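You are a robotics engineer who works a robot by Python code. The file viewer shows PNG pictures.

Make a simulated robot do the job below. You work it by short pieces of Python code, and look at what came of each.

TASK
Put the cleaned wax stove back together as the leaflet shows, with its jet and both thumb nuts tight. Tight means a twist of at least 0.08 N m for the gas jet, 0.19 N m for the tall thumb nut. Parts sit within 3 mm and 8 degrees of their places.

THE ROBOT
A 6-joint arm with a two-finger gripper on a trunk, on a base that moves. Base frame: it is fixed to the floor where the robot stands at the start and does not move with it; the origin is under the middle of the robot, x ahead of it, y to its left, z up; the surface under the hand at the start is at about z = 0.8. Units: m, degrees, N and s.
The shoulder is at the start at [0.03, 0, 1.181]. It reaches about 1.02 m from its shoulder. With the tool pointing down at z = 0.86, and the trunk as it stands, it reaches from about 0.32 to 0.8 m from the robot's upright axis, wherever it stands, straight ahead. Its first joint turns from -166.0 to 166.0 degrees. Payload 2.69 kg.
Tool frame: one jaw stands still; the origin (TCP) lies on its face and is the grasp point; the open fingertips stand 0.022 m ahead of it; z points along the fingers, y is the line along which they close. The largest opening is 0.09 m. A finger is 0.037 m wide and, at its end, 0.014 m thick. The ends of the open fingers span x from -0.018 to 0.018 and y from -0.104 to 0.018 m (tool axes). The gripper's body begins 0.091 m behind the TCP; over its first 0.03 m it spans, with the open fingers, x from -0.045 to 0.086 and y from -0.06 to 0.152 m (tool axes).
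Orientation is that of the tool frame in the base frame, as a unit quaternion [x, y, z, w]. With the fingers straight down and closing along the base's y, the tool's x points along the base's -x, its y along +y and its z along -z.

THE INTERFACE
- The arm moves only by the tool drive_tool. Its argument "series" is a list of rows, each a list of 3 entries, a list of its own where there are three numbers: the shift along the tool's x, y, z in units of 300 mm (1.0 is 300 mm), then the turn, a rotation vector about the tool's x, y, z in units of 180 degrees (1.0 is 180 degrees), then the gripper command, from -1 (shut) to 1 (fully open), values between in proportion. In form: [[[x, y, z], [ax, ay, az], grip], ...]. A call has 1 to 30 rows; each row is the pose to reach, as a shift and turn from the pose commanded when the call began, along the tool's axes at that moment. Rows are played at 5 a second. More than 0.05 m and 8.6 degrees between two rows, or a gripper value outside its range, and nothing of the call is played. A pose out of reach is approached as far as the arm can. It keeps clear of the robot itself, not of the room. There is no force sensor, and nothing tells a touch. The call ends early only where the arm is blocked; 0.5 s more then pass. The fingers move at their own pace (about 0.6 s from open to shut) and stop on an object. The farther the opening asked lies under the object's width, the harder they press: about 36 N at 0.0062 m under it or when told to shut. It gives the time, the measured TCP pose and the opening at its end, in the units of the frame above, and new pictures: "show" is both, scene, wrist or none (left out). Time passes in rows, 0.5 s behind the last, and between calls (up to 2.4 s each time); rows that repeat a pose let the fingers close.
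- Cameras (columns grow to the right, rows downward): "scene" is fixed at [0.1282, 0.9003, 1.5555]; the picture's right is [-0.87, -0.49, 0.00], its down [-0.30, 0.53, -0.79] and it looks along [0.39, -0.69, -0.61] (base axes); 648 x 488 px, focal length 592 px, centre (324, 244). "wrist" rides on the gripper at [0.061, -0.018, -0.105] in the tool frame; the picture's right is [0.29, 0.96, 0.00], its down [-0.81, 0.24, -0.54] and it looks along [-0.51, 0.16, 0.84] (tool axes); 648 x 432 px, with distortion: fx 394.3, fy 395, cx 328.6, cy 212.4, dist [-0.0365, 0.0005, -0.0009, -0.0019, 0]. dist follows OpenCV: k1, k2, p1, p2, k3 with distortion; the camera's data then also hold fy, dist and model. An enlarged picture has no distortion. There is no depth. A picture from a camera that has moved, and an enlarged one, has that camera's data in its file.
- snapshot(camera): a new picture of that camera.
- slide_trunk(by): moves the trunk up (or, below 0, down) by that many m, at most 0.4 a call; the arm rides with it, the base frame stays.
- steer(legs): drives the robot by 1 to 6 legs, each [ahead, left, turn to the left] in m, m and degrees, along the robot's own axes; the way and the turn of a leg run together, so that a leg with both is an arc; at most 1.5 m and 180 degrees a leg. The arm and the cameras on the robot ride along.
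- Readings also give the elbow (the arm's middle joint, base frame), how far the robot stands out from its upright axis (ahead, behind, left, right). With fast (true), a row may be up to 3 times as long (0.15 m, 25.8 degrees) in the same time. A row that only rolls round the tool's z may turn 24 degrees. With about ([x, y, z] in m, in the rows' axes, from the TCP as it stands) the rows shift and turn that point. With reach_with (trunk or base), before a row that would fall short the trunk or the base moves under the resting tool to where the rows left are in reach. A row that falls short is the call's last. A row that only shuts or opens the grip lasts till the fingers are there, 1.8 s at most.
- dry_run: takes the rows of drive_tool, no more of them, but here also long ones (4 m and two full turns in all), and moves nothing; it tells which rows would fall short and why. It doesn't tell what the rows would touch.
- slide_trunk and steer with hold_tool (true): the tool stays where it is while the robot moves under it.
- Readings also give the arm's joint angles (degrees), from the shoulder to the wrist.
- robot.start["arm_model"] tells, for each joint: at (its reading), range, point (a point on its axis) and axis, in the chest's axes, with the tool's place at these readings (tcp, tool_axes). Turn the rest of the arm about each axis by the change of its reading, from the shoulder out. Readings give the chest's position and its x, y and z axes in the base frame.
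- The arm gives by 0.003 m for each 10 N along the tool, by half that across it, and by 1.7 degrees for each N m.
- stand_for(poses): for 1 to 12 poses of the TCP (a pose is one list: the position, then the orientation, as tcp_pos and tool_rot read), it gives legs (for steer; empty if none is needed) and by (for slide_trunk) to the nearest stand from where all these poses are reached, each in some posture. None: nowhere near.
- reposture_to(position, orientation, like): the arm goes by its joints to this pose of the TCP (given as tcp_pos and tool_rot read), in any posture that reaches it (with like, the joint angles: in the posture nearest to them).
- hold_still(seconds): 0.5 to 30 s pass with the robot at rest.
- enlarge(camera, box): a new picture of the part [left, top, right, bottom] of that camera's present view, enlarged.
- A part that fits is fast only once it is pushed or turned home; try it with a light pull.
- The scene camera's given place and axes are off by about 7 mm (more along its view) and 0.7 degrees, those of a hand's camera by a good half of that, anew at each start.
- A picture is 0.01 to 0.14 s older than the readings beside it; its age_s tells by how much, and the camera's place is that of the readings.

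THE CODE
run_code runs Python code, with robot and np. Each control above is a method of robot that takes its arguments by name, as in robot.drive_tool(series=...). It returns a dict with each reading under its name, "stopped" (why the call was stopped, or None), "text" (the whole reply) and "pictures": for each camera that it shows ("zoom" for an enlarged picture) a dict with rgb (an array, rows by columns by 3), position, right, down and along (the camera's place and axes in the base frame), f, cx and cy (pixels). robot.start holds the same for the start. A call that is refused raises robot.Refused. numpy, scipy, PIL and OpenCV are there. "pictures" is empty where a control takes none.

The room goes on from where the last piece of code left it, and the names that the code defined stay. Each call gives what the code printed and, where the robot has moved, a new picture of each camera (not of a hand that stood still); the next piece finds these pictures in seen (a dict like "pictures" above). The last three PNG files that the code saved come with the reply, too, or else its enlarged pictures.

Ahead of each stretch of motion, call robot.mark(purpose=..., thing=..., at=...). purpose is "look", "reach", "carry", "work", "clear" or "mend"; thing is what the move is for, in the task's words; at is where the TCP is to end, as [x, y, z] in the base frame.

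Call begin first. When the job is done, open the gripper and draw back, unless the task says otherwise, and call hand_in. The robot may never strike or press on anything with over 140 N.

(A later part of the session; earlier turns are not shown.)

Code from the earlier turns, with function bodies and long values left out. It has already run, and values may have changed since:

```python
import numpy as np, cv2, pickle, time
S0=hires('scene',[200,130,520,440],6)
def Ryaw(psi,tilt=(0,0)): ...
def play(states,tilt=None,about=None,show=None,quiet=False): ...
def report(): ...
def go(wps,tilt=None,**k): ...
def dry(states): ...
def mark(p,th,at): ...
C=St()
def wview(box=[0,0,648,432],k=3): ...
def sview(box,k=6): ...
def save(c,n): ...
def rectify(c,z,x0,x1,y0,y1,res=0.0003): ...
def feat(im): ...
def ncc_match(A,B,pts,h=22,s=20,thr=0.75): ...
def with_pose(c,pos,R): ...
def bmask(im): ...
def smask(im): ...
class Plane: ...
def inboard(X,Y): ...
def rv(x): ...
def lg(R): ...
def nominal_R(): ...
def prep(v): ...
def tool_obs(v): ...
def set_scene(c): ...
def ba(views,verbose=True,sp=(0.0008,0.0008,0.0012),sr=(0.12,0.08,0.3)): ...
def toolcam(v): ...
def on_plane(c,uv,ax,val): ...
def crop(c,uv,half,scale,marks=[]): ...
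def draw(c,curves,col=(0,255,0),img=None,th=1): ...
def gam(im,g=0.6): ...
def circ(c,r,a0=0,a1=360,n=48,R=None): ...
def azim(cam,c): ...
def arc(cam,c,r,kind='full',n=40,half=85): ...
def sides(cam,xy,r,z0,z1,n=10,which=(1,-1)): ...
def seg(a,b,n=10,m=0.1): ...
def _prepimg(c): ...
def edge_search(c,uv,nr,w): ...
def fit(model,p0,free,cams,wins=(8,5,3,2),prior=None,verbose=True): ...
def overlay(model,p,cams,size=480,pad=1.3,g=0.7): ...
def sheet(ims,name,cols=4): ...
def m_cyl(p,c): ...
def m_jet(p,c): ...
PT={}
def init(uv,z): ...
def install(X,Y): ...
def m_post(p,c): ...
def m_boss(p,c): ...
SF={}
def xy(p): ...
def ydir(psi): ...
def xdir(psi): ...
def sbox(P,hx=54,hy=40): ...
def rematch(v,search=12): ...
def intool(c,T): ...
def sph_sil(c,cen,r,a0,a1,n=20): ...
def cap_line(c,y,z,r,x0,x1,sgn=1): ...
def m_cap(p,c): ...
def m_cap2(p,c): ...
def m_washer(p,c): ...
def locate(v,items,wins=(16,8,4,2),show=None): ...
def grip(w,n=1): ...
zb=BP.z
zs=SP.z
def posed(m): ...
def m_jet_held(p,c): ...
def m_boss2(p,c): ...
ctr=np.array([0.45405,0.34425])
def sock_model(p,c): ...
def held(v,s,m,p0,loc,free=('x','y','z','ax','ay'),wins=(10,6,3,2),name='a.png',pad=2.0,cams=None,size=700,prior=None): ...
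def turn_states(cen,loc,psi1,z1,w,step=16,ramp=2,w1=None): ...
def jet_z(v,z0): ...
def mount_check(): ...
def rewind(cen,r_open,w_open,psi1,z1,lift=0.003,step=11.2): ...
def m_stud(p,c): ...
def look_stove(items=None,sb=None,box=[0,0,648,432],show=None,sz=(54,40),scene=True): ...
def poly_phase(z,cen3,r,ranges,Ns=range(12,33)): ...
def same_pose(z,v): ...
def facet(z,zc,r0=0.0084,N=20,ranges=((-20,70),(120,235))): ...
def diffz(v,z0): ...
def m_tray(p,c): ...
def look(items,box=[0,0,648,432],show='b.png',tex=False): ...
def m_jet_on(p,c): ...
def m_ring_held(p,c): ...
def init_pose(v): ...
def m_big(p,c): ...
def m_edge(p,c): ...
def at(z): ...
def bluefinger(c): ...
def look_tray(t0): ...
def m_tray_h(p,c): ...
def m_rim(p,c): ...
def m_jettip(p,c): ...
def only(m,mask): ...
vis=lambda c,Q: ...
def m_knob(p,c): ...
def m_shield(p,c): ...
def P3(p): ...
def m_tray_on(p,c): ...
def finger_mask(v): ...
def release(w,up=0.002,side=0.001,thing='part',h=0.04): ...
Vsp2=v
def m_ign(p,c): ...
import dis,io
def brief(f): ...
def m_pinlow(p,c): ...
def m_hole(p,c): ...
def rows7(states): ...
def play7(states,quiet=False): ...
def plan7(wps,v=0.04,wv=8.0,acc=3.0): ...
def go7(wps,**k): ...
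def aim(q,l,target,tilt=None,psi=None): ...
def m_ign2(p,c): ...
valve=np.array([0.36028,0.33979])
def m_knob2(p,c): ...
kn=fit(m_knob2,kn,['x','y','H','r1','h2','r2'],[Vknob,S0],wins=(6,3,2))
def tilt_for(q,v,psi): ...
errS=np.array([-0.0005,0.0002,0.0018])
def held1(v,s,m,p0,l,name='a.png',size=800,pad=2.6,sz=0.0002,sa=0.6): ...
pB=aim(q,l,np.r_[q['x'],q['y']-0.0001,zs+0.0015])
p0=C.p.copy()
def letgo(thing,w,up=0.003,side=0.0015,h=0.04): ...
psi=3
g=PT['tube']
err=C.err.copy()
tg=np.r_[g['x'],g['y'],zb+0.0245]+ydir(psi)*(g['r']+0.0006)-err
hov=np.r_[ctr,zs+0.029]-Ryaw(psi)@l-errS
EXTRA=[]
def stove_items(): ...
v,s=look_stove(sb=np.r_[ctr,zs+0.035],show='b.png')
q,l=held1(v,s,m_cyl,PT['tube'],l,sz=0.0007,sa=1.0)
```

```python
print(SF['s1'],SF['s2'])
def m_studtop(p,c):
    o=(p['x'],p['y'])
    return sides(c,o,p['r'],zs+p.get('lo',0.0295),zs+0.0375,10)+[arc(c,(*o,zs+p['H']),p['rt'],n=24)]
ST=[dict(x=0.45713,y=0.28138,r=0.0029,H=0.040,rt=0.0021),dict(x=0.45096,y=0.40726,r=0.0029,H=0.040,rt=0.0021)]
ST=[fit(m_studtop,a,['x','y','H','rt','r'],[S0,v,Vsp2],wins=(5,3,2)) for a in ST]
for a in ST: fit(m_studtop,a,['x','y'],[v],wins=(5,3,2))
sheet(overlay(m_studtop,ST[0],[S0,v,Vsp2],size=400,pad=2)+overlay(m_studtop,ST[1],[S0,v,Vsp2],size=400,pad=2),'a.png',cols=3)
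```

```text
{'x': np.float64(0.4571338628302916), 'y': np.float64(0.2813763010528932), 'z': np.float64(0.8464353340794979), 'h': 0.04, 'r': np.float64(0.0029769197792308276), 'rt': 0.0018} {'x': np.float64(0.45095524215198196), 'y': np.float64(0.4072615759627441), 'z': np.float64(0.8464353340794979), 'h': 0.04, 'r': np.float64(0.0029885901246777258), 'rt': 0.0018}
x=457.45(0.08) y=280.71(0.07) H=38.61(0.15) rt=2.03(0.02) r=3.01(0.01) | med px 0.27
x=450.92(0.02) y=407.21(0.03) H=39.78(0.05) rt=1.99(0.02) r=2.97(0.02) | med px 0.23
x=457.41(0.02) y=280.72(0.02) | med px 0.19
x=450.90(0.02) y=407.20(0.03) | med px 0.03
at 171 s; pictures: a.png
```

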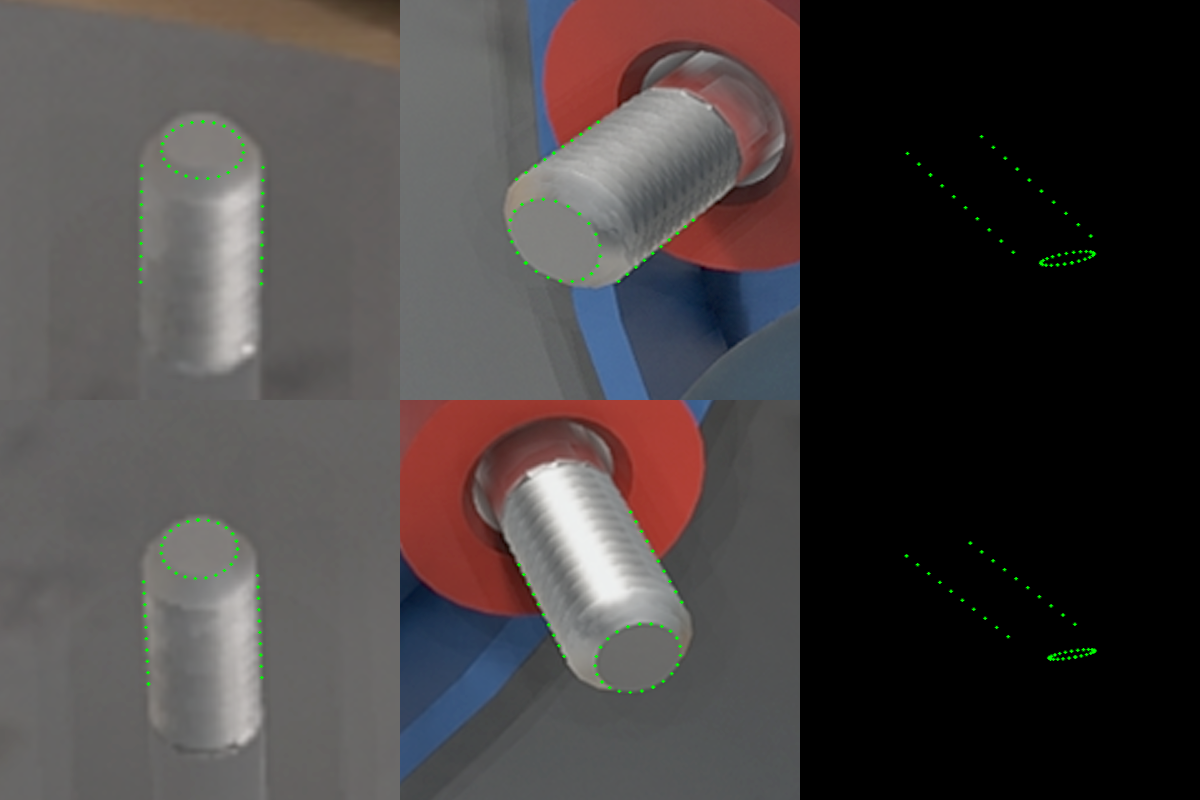

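```python
ST=[dict(x=0.45713,y=0.28138,r=0.00299,H=0.0398,rt=0.002),dict(x=0.45096,y=0.40726,r=0.00299,H=0.0398,rt=0.002)]
EXTRA=[(m_studtop,ST[0]),(m_studtop,ST[1])]
pA=aim(q,l,np.r_[ctr,zs+0.024]); pB=aim(q,l,np.r_[ctr,zs+0.0132])
mark('carry','grey tube',pB)
play7([np.r_[p,psi,C.w] for p in (pA+[0,0,0.0035],pA,pA*0.72+pB*0.28,pA*0.42+pB*0.58,pA*0.15+pB*0.85,pB)])
v,s=look_stove(sb=np.r_[ctr,zs+0.035])
q,l=held1(v,s,m_cyl,PT['tube'],l,sz=0.0007,sa=1.0); print('tube foot above stove top',(q['z']-zs)*1000)
```

```text
t 172.1 cmd [0.4552 0.3568 0.8813] yaw 3.0 | meas-cmd mm [-1.65 -1.08  2.49] deg [-0.    0.11 -0.02] | w 24.7 (cmd 21.5) j7 37.0 chest z 1.1804
cam in read tool [ 0.0615 -0.0186 -0.1063]  in cmd tool [ 0.063  -0.0196 -0.1089]
dx=0.31(0.01) dy=1.76(0.01) dz=0.38(0.01) | med px 0.37
true tcp [0.4538 0.357  0.8848] true-cmd mm [-1.32  0.26  3.51]
x=454.75(0.06) y=344.28(0.04) z=860.53(0.08) ax=-0.09(0.10) ay=-0.04(0.09) | med px 0.17
in tool [ -0.29 -12.74  24.3 ] tilt [ 0.1 -0. ]
tube foot above stove top 14.099158293587543
at 172 s; pictures: scene, wrist, a.png
```

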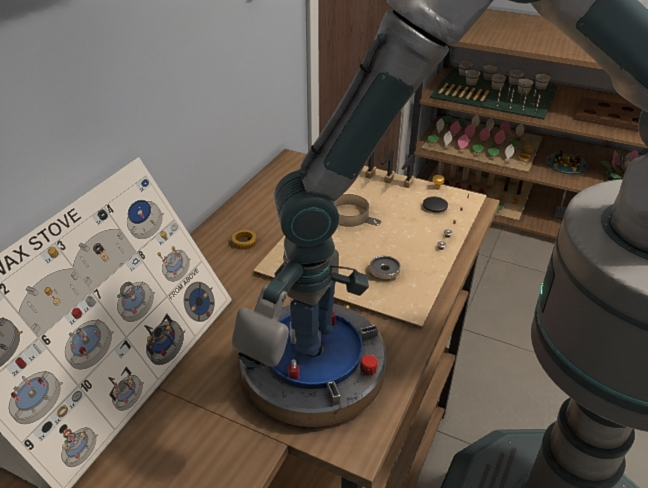

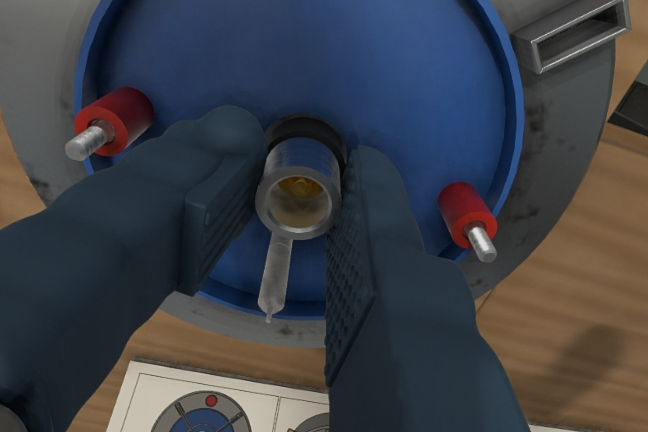

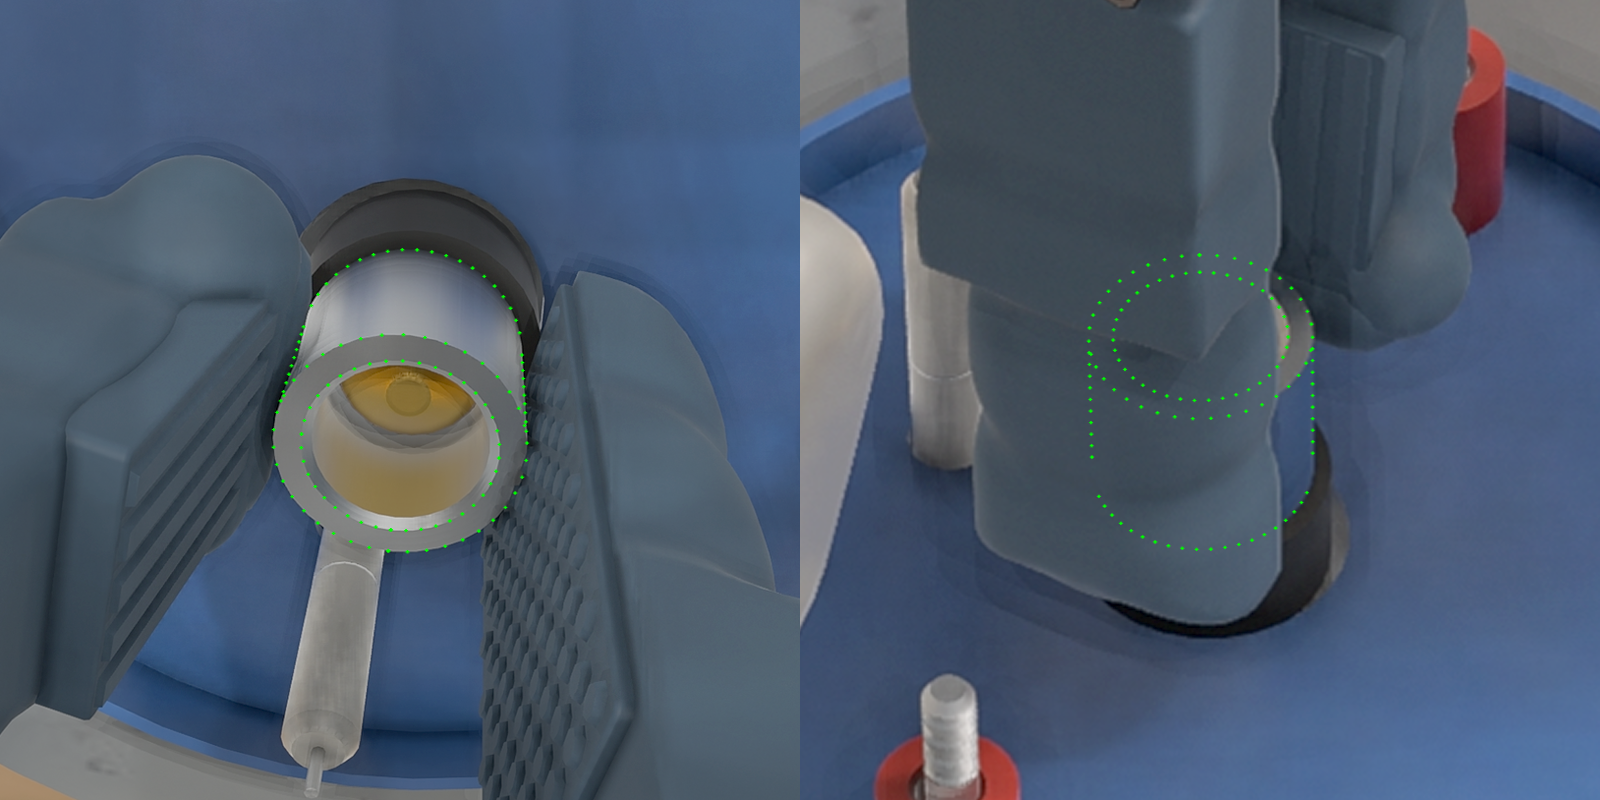

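```python
letgo('grey tube',0.033,up=0.002)
g=PT['shield']; psi=2.84
hov=np.r_[g['x'],g['y'],zb+0.024+0.032]-ydir(psi)*0.033-np.array([-0.0015,0.0005,0.002])
mark('reach','wind shield',hov)
go7([(C.p+[0,0,0.042],3,0.033,0.022),(np.r_[0.475,0.27,0.932],3,0.026),(np.r_[hov[:2]+[-0.01,0.035],0.90],psi,0.018),(np.r_[hov[:2],0.885],psi,0.018,0.03),(hov,psi,0.018,0.02)])
v=look([(m_shield,PT['shield'])]); Vsh=v
```

```text
t 177.9 cmd [ 0.597  -0.0916  0.8664] yaw 2.8 | meas-cmd mm [-0.1   0.24  1.76] deg [0.34 0.12 0.02] | w 17.6 (cmd 18.0) j7 -12.4 chest z 1.1805
cam in read tool [ 0.0628 -0.0186 -0.1064]  in cmd tool [ 0.0627 -0.019  -0.1082]
dx=-0.96(0.01) dy=0.32(0.02) dz=-0.09(0.03) | med px 0.24
true tcp [ 0.5954 -0.0915  0.8685] true-cmd mm [-1.64  0.15  2.02]
at 178 s; pictures: scene, wrist, b.png
```

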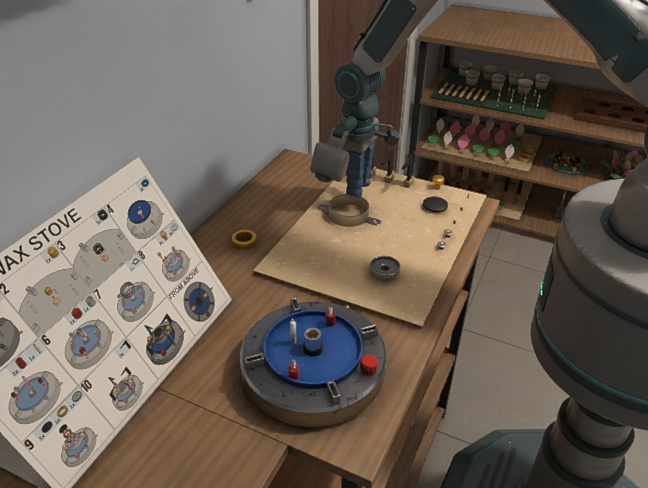

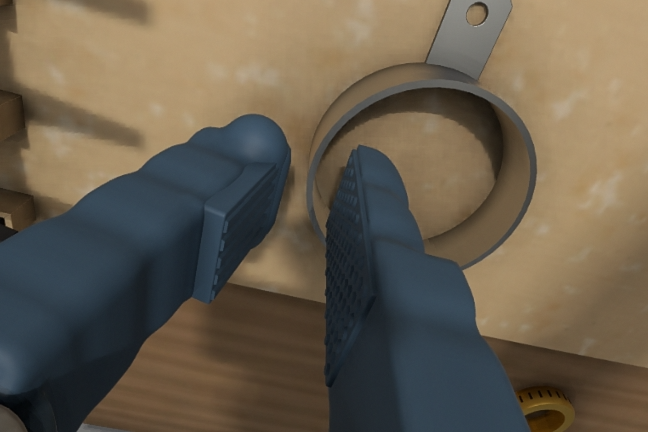

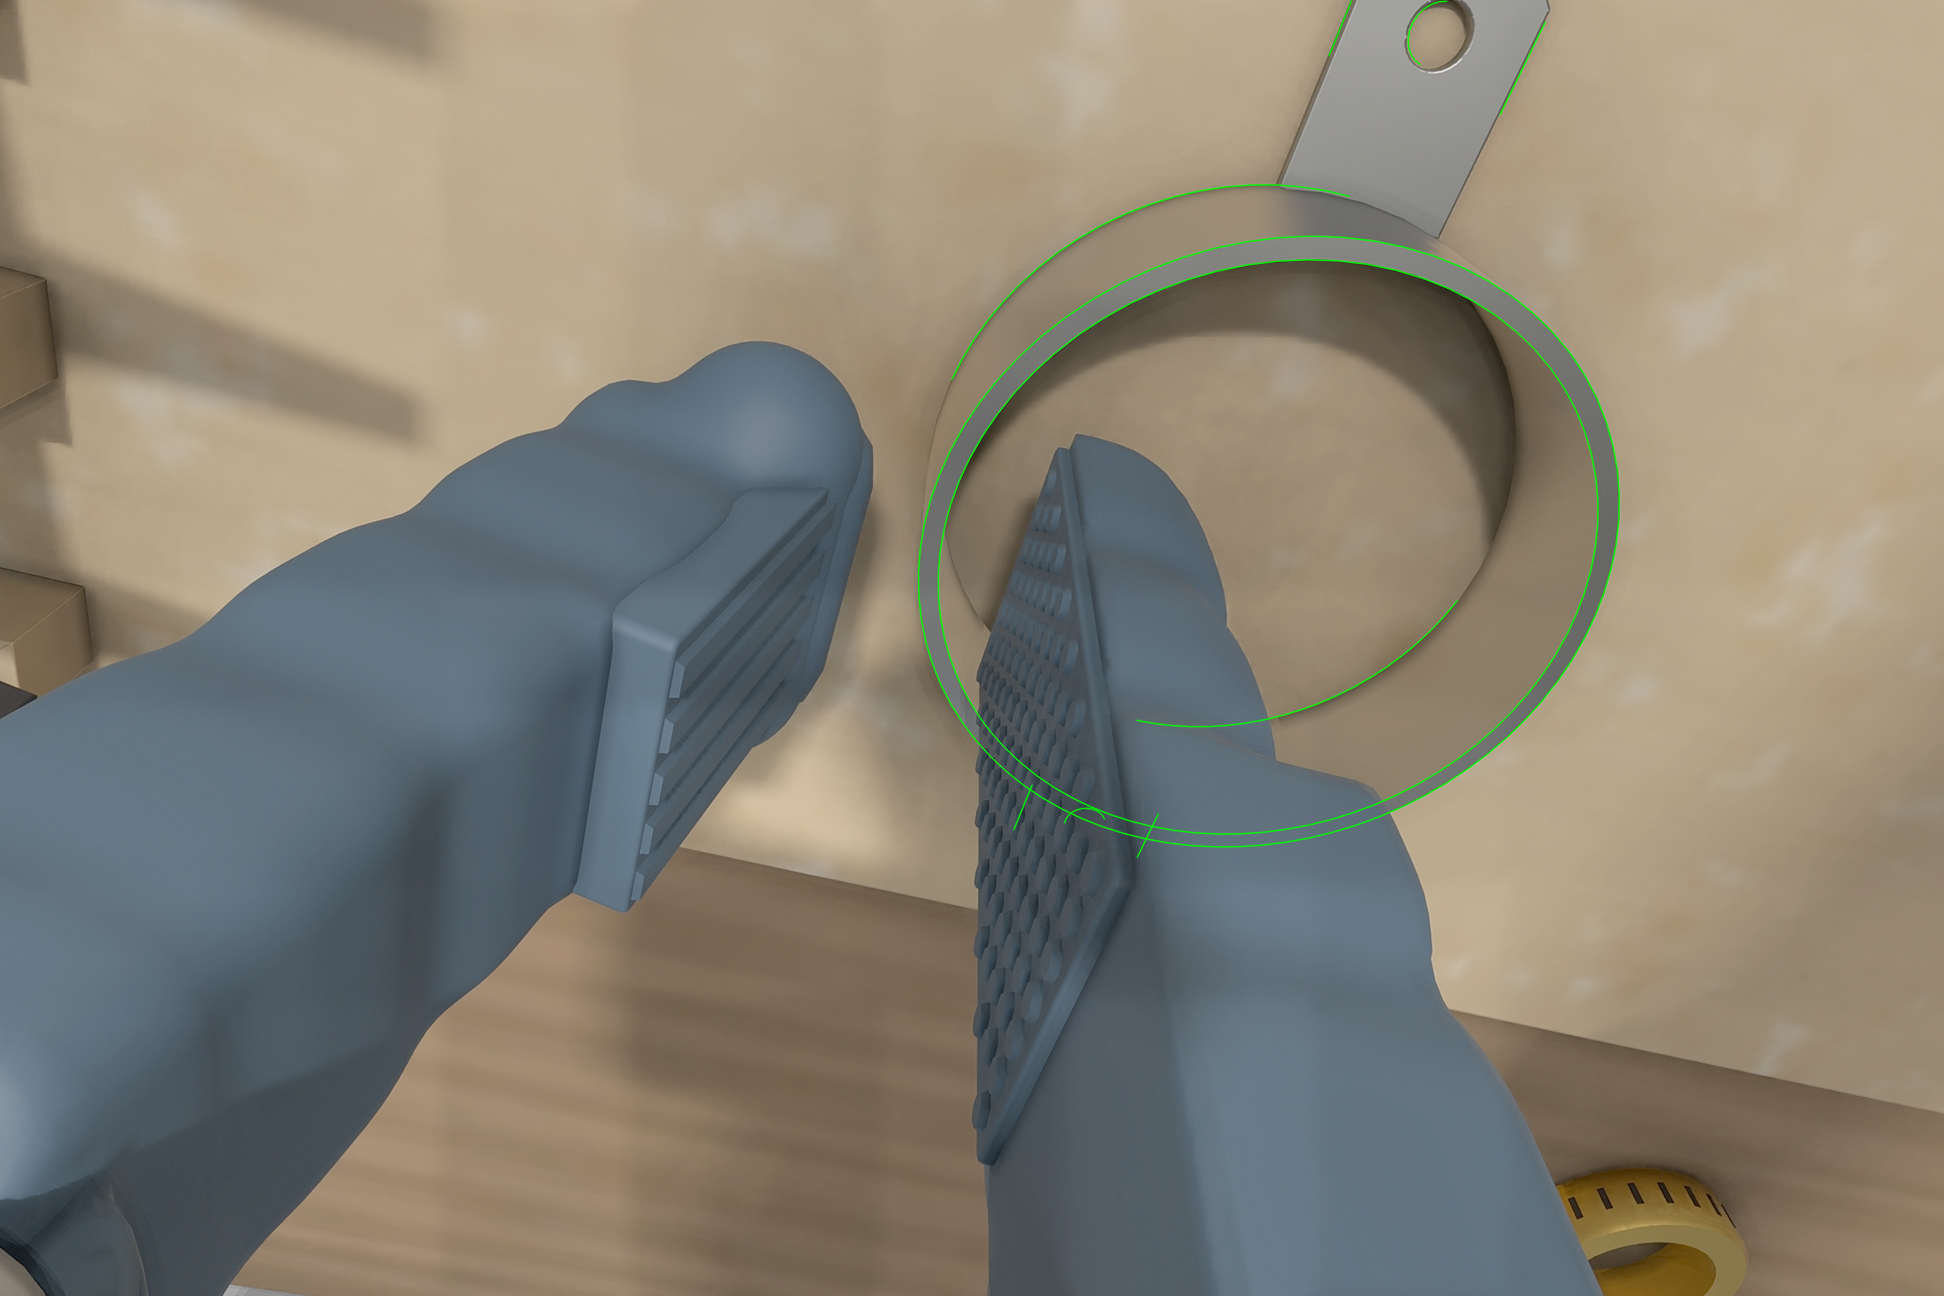

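```python
g=PT['shield']; err=C.err.copy(); err[2]=0.0018
tg=np.r_[g['x'],g['y'],zb+0.0235]-ydir(psi)*0.036-err
mark('reach','wind shield',tg)
go7([(tg+ydir(psi)*0.0018+[0,0,0.008],psi,0.016,0.012),(tg,psi,0.013,0.004)],acc=2)
grip(0.002)
v=wview(); init_pose(v); finger_mask(v); v.occ=finger_mask(v); s=set_scene(sview(sbox(P3(g),70,50)))
sheet(overlay(m_shield,PT['shield'],[v,s],size=900,pad=1.1),'a.png')
```

```text
t 179.2 cmd [ 0.5973 -0.0943  0.8341] yaw 2.8 | meas-cmd mm [0.01 0.18 1.96] deg [-0.12  0.11  0.14] | w 13.0 (cmd 13.0) j7 -11.9 chest z 1.1805
t 180.0 cmd [ 0.5973 -0.0943  0.8341] yaw 2.8 | meas-cmd mm [-0.29  0.28  1.86] deg [0.11 0.   0.14] | w 5.4 (cmd 2.0) j7 -12.6 chest z 1.1805
cam in read tool [ 0.0631 -0.0176 -0.1051]  in cmd tool [ 0.0633 -0.0177 -0.107 ]
at 180 s; pictures: scene, wrist, a.png
```

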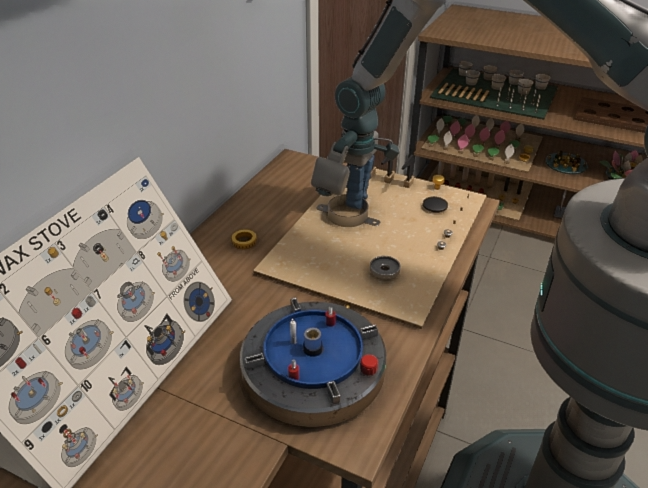

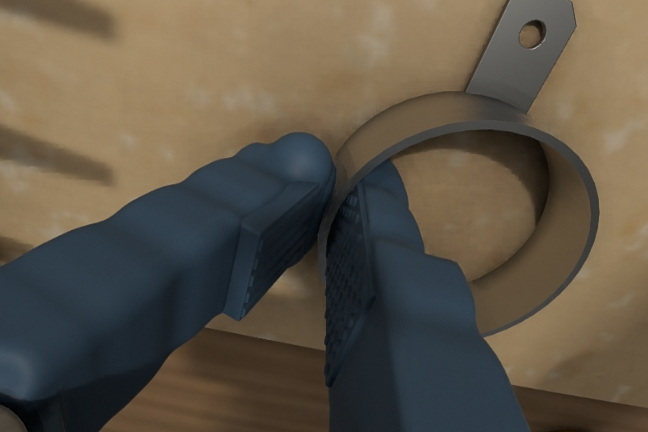

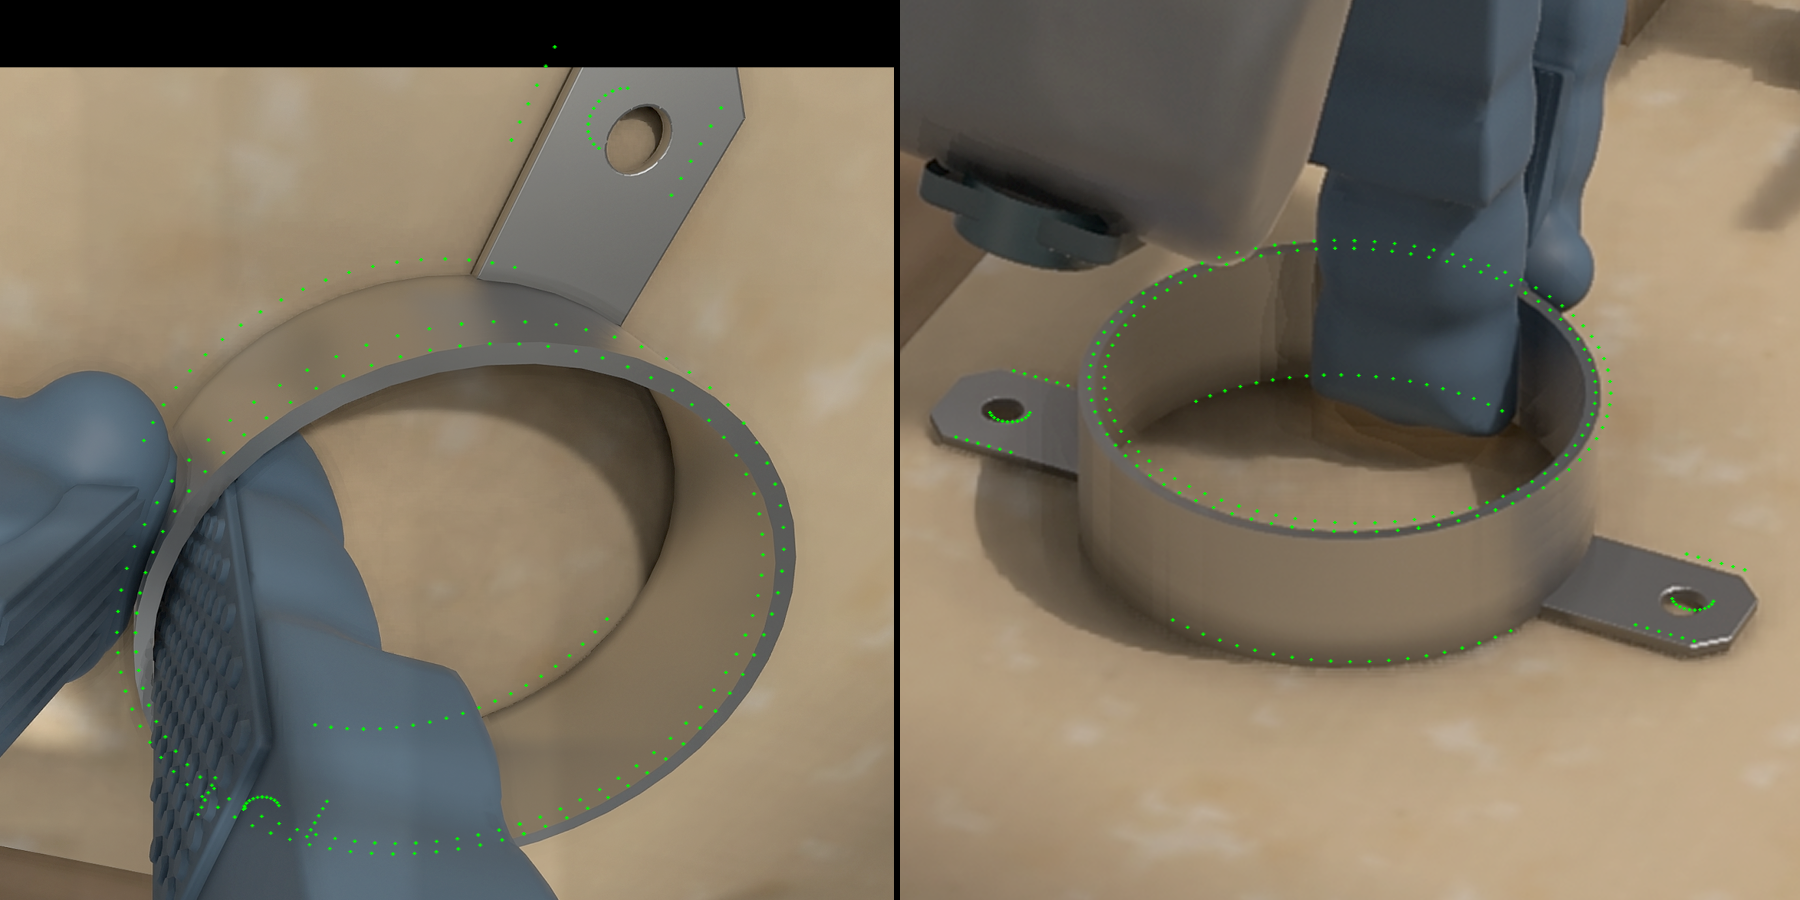

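```python
l=np.array([-0.0008,0.0370,0.0237]); psi=-87.2
hov=np.r_[ctr,0.8975]-Ryaw(psi)@l-np.array([-0.001,0.0002,0.0018])
mark('carry','wind shield',hov)
go7([(C.p+[0,0.002,0.025],C.psi,C.w,0.015),(C.p+[-0.015,0.05,0.075],C.psi-8,C.w),(np.r_[hov[:2]+[0.04,-0.10],0.936],psi+12,C.w),(np.r_[hov[:2],0.936],psi,C.w,0.035),(hov,psi,C.w,0.01)])
v,s=look_stove(sb=np.r_[ctr,zs+0.055],show='b.png',sz=(75,55))
q,l=held(v,s,m_shield,dict(PT['shield'],az=-177.0),l,free=('x','y','z','ax','ay','az'),wins=(14,8,4,2),size=950,pad=1.1)
```

```text
t 185.0 cmd [0.4181 0.343  0.9194] yaw -87.2 | meas-cmd mm [ 0.44 -0.54  1.7 ] deg [-0.09  0.24  0.28] | w 5.4 (cmd 2.0) j7 128.3 chest z 1.1808
cam in read tool [ 0.0606 -0.0202 -0.1054]  in cmd tool [ 0.0601 -0.0196 -0.1071]
dx=1.35(0.02) dy=1.16(0.02) dz=-0.37(0.03) | med px 0.28
true tcp [0.4189 0.3437 0.9208] true-cmd mm [0.89 0.64 1.41]
x=456.90(0.03) y=345.22(0.02) z=897.88(0.04) ax=0.17(0.04) ay=1.31(0.04) az=-175.65(0.02) | med px 0.30
in tool [-0.44 38.07 22.78] tilt [1.3 0.2]
at 185 s; pictures: scene, wrist, b.png, a.png
```

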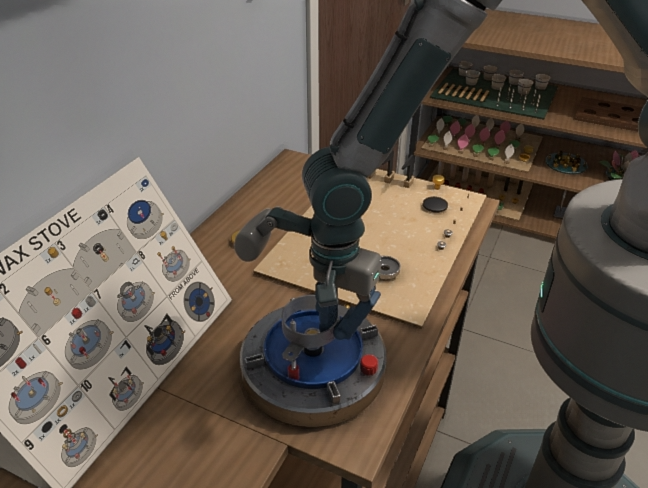

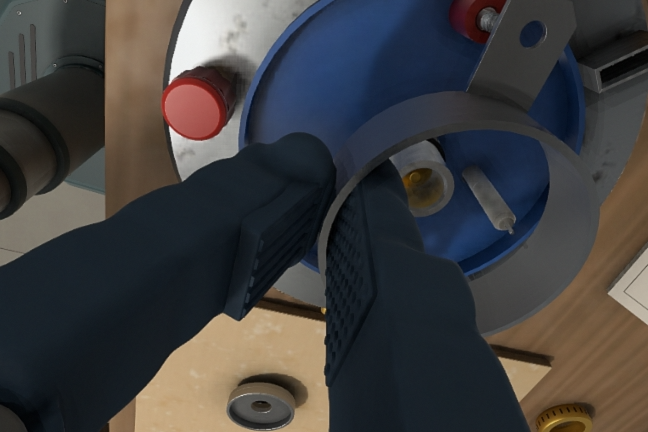

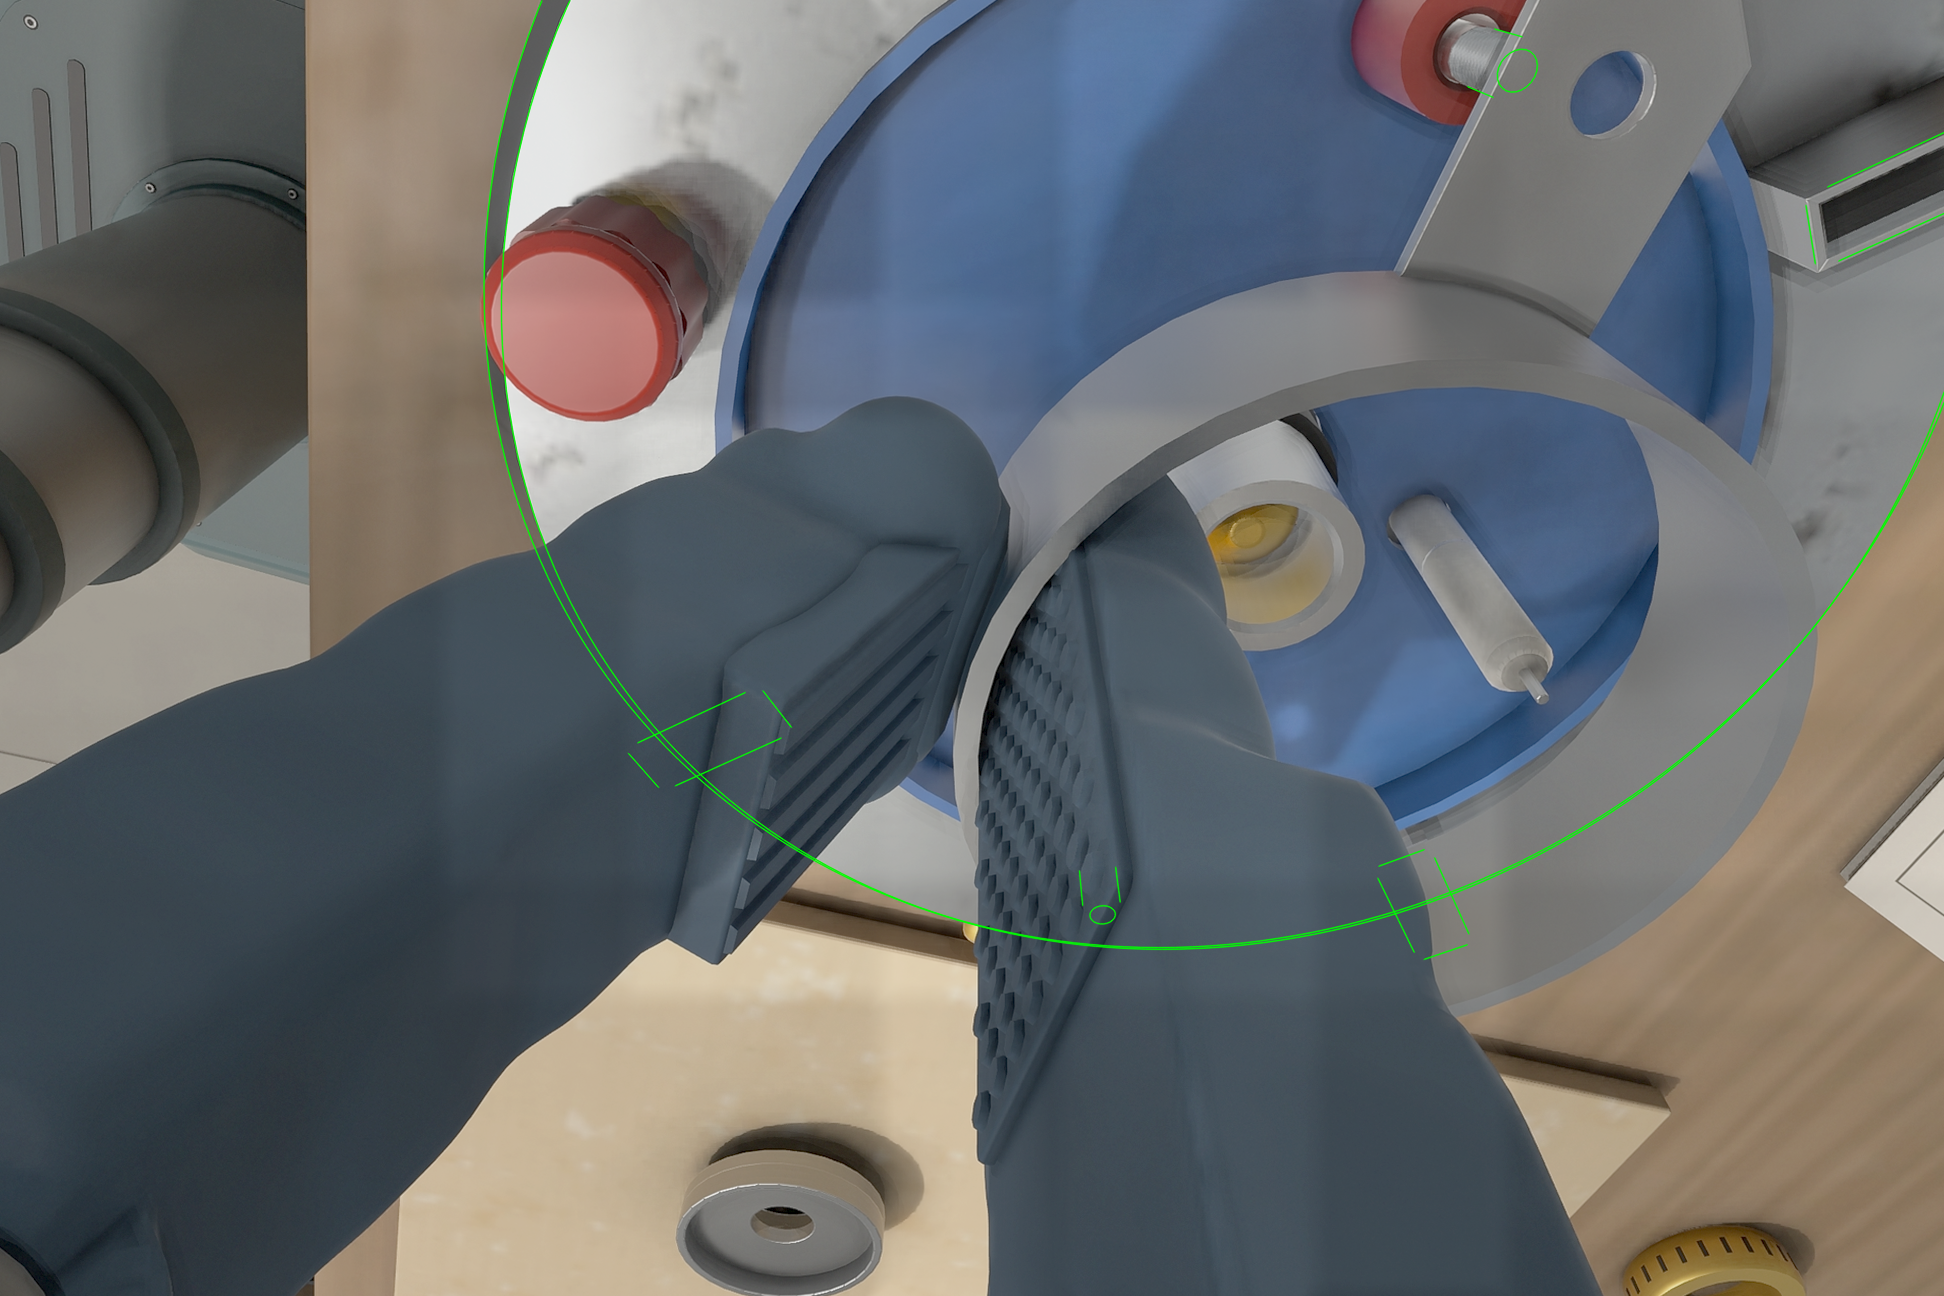

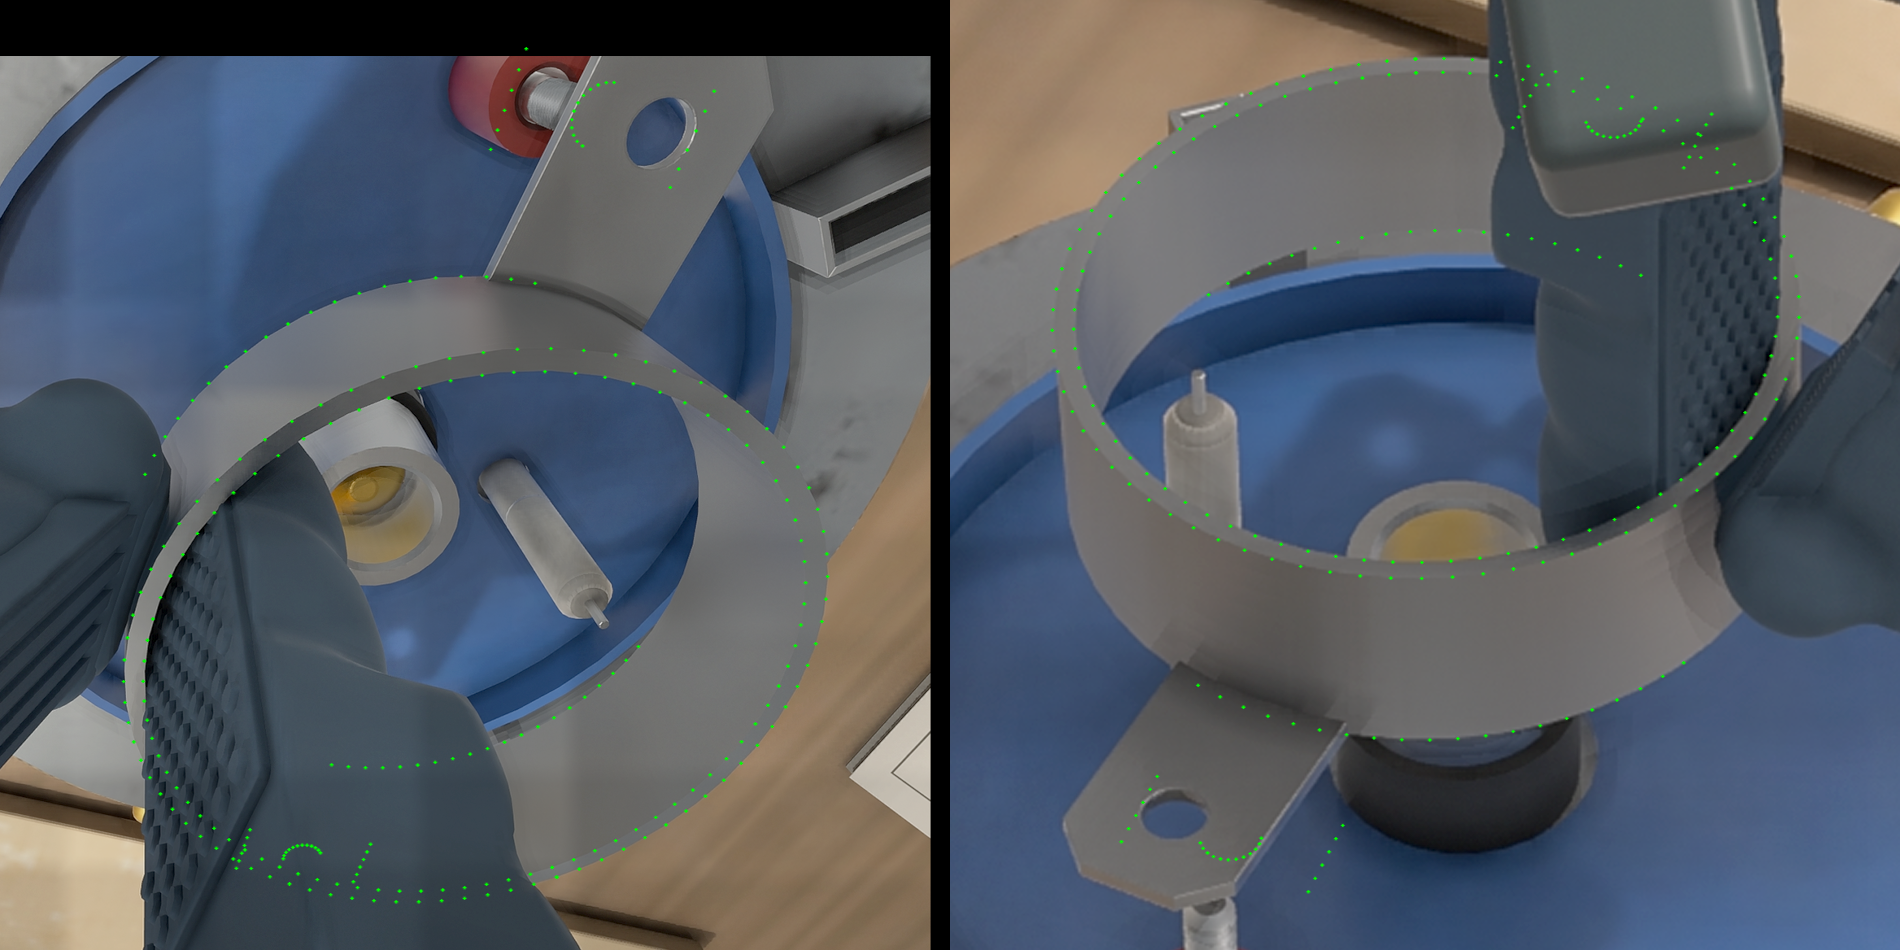

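```python
brief(m_shield)
for c_ in posed.__code__.co_consts:
    if hasattr(c_,'co_code'):
        import types
        class F: pass
        out=[(i.opname,i.argrepr) for i in dis.get_instructions(c_) if i.argrepr]; print(' '.join(a for o,a in out))
q,l=held(v,s,m_shield,dict(PT['shield'],az=-182.5),l,free=('x','y','z','ax','ay','az'),wins=(14,8,4,2),size=950,pad=1.1)
cu=m_shield(PT['shield'],S0); print([(len(P),(P.mean(0)-P3(PT['shield'])).round(4).tolist()) for P in cu])
```

```text
m_shield : p 'x' [] p 'y' [] p 'z' [] ->z, y; ->x; Rz p 'az' [] ()1 ->R; np .array x, y z, p 't' [] + build_li ()1 ->o; arc c, x y, z p 'h' [] + build_tu p 'r' [] 80 ('n',) ()4 arc c, x y, z p 'h' [] + build_tu p 'ri' [] 80 ('n',) ()4 arc c, x y, z build_tu p 'r' [] 'front' 40 40 ('n', 'half') ()6 arc c, x y, z build_tu p 'ri' [] 'back' 40 40 ('n', 'half') ()6 build_li ->cu; (1, -1) get_iter for_iter ->sg; cu .append arc c, o R 0 sg, p 'ds' [] * 0 build_li @ + p 'rs' [] 'front' 24 80 ('n', 'half') ()6 ()1 (1, -1) get_iter for_iter ->sx, cu; .append seg o, R sx, p 'w' [] * sg 0.056 * 0 build_li @ + o, R sx, p 'w' [] * sg 0.069 * 0 build_li @ + 6 ()3 ()1 jump_bac end_for jump_bac end_for cu return_v 

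rv + NULL np radians + NULL|self p get + NULL|self 'ax' 0 p get + NULL|self 'ay' 0 0 Rz + NULL p get + NULL|self 'az' 0 @ R np array + NULL|self p 'x' p 'y' p 'z' o with_pose + NULL c, R T c pos o - @ R T c R @ cc m dict + NULL p 0 0 0 ('x', 'y', 'z') cc P to L2 P, o P, R T @ + to L1 P P
x=456.92(0.03) y=345.21(0.02) z=897.87(0.04) ax=0.15(0.04) ay=1.30(0.04) az=-182.41(0.02) | med px 0.31
in tool [-0.46 38.09 22.8 ] tilt [1.3 0.2]
[(80, [0.0002, -0.0005, 0.026]), (80, [0.0002, -0.0005, 0.026]), (20, [-0.0172, 0.0357, -0.0]), (20, [0.0162, -0.0337, -0.0]), (12, [0.0618, 0.0051, 0.0016]), (6, [0.063, -0.0082, 0.0016]), (6, [0.0619, 0.0144, 0.0016]), (12, [-0.0637, -0.001, 0.0016]), (6, [-0.0619, -0.0144, 0.0016]), (6, [-0.063, 0.0082, 0.0016])]
at 185 s; pictures: a.png
```

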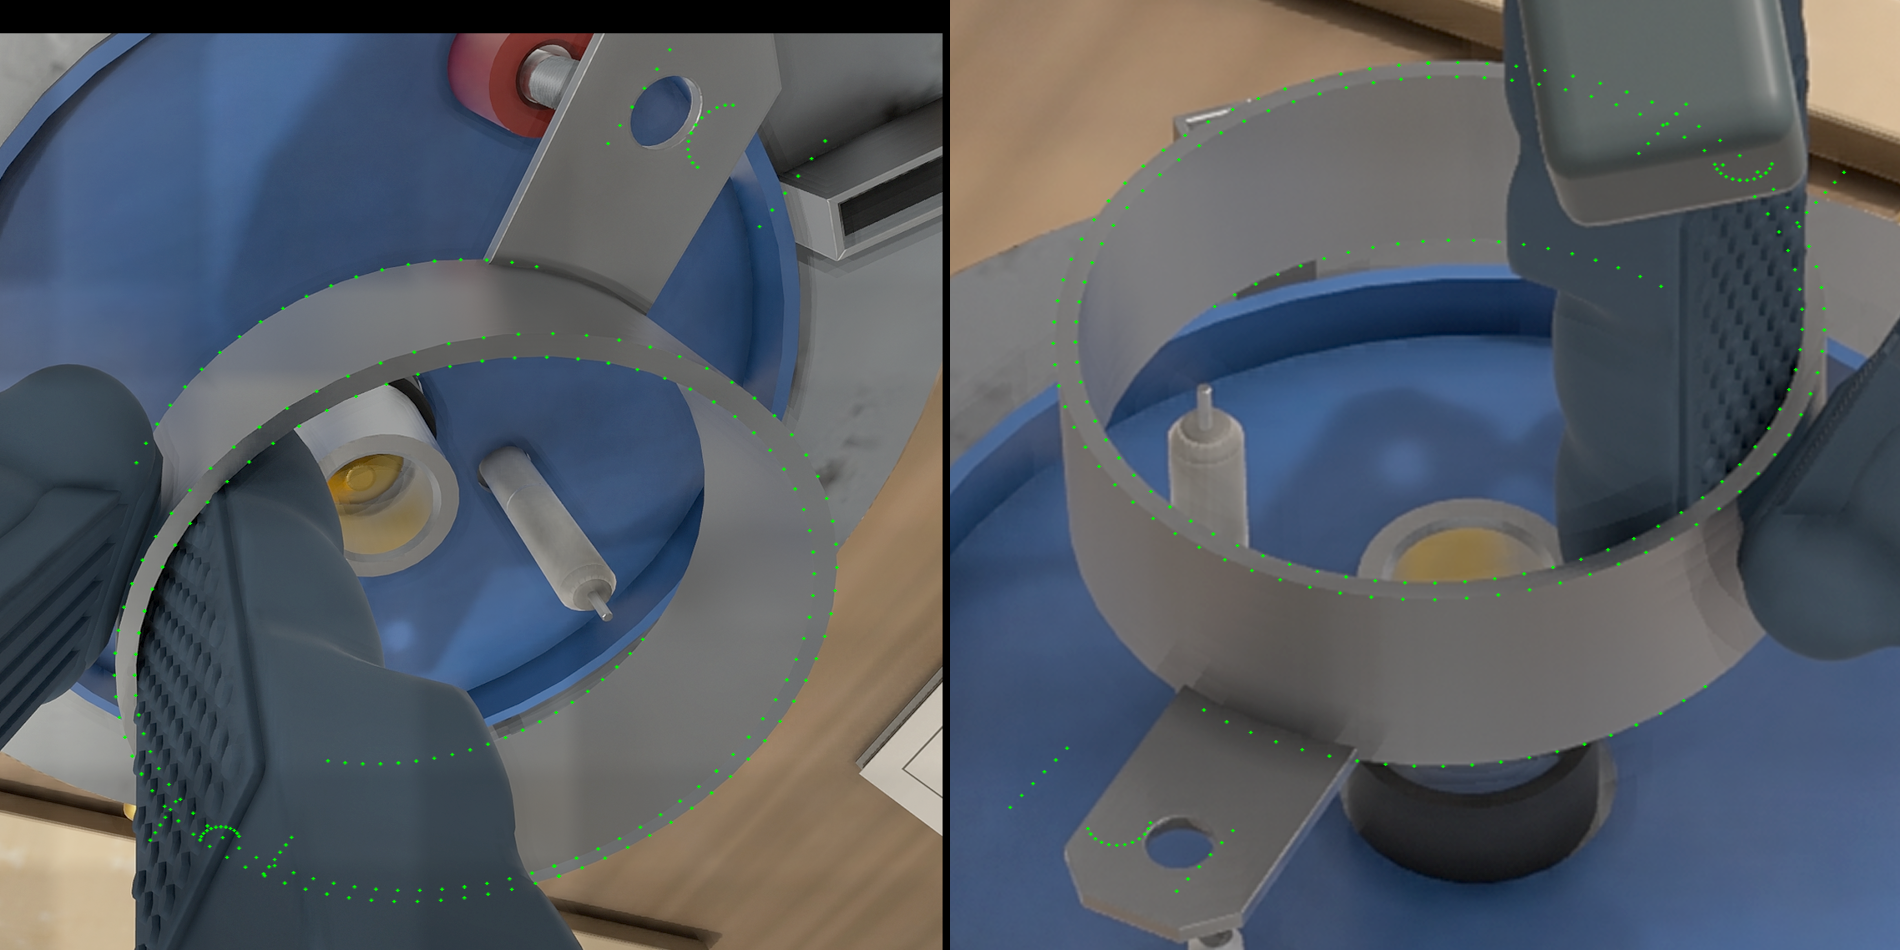

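```python
def m_shield0(p,c): return m_shield(dict(p,az=0),c)
q,l=held(v,s,m_shield0,dict(PT['shield'],az=2.0),l,free=('x','y','z','ax','ay','az'),wins=(14,8,4,2),size=950,pad=1.1)
```

```text
x=456.87(0.04) y=345.24(0.02) z=897.92(0.04) ax=0.22(0.04) ay=1.30(0.04) az=2.26(0.03) | med px 0.30
in tool [-0.42 38.04 22.75] tilt [1.3 0.3]
at 185 s; pictures: a.png
```

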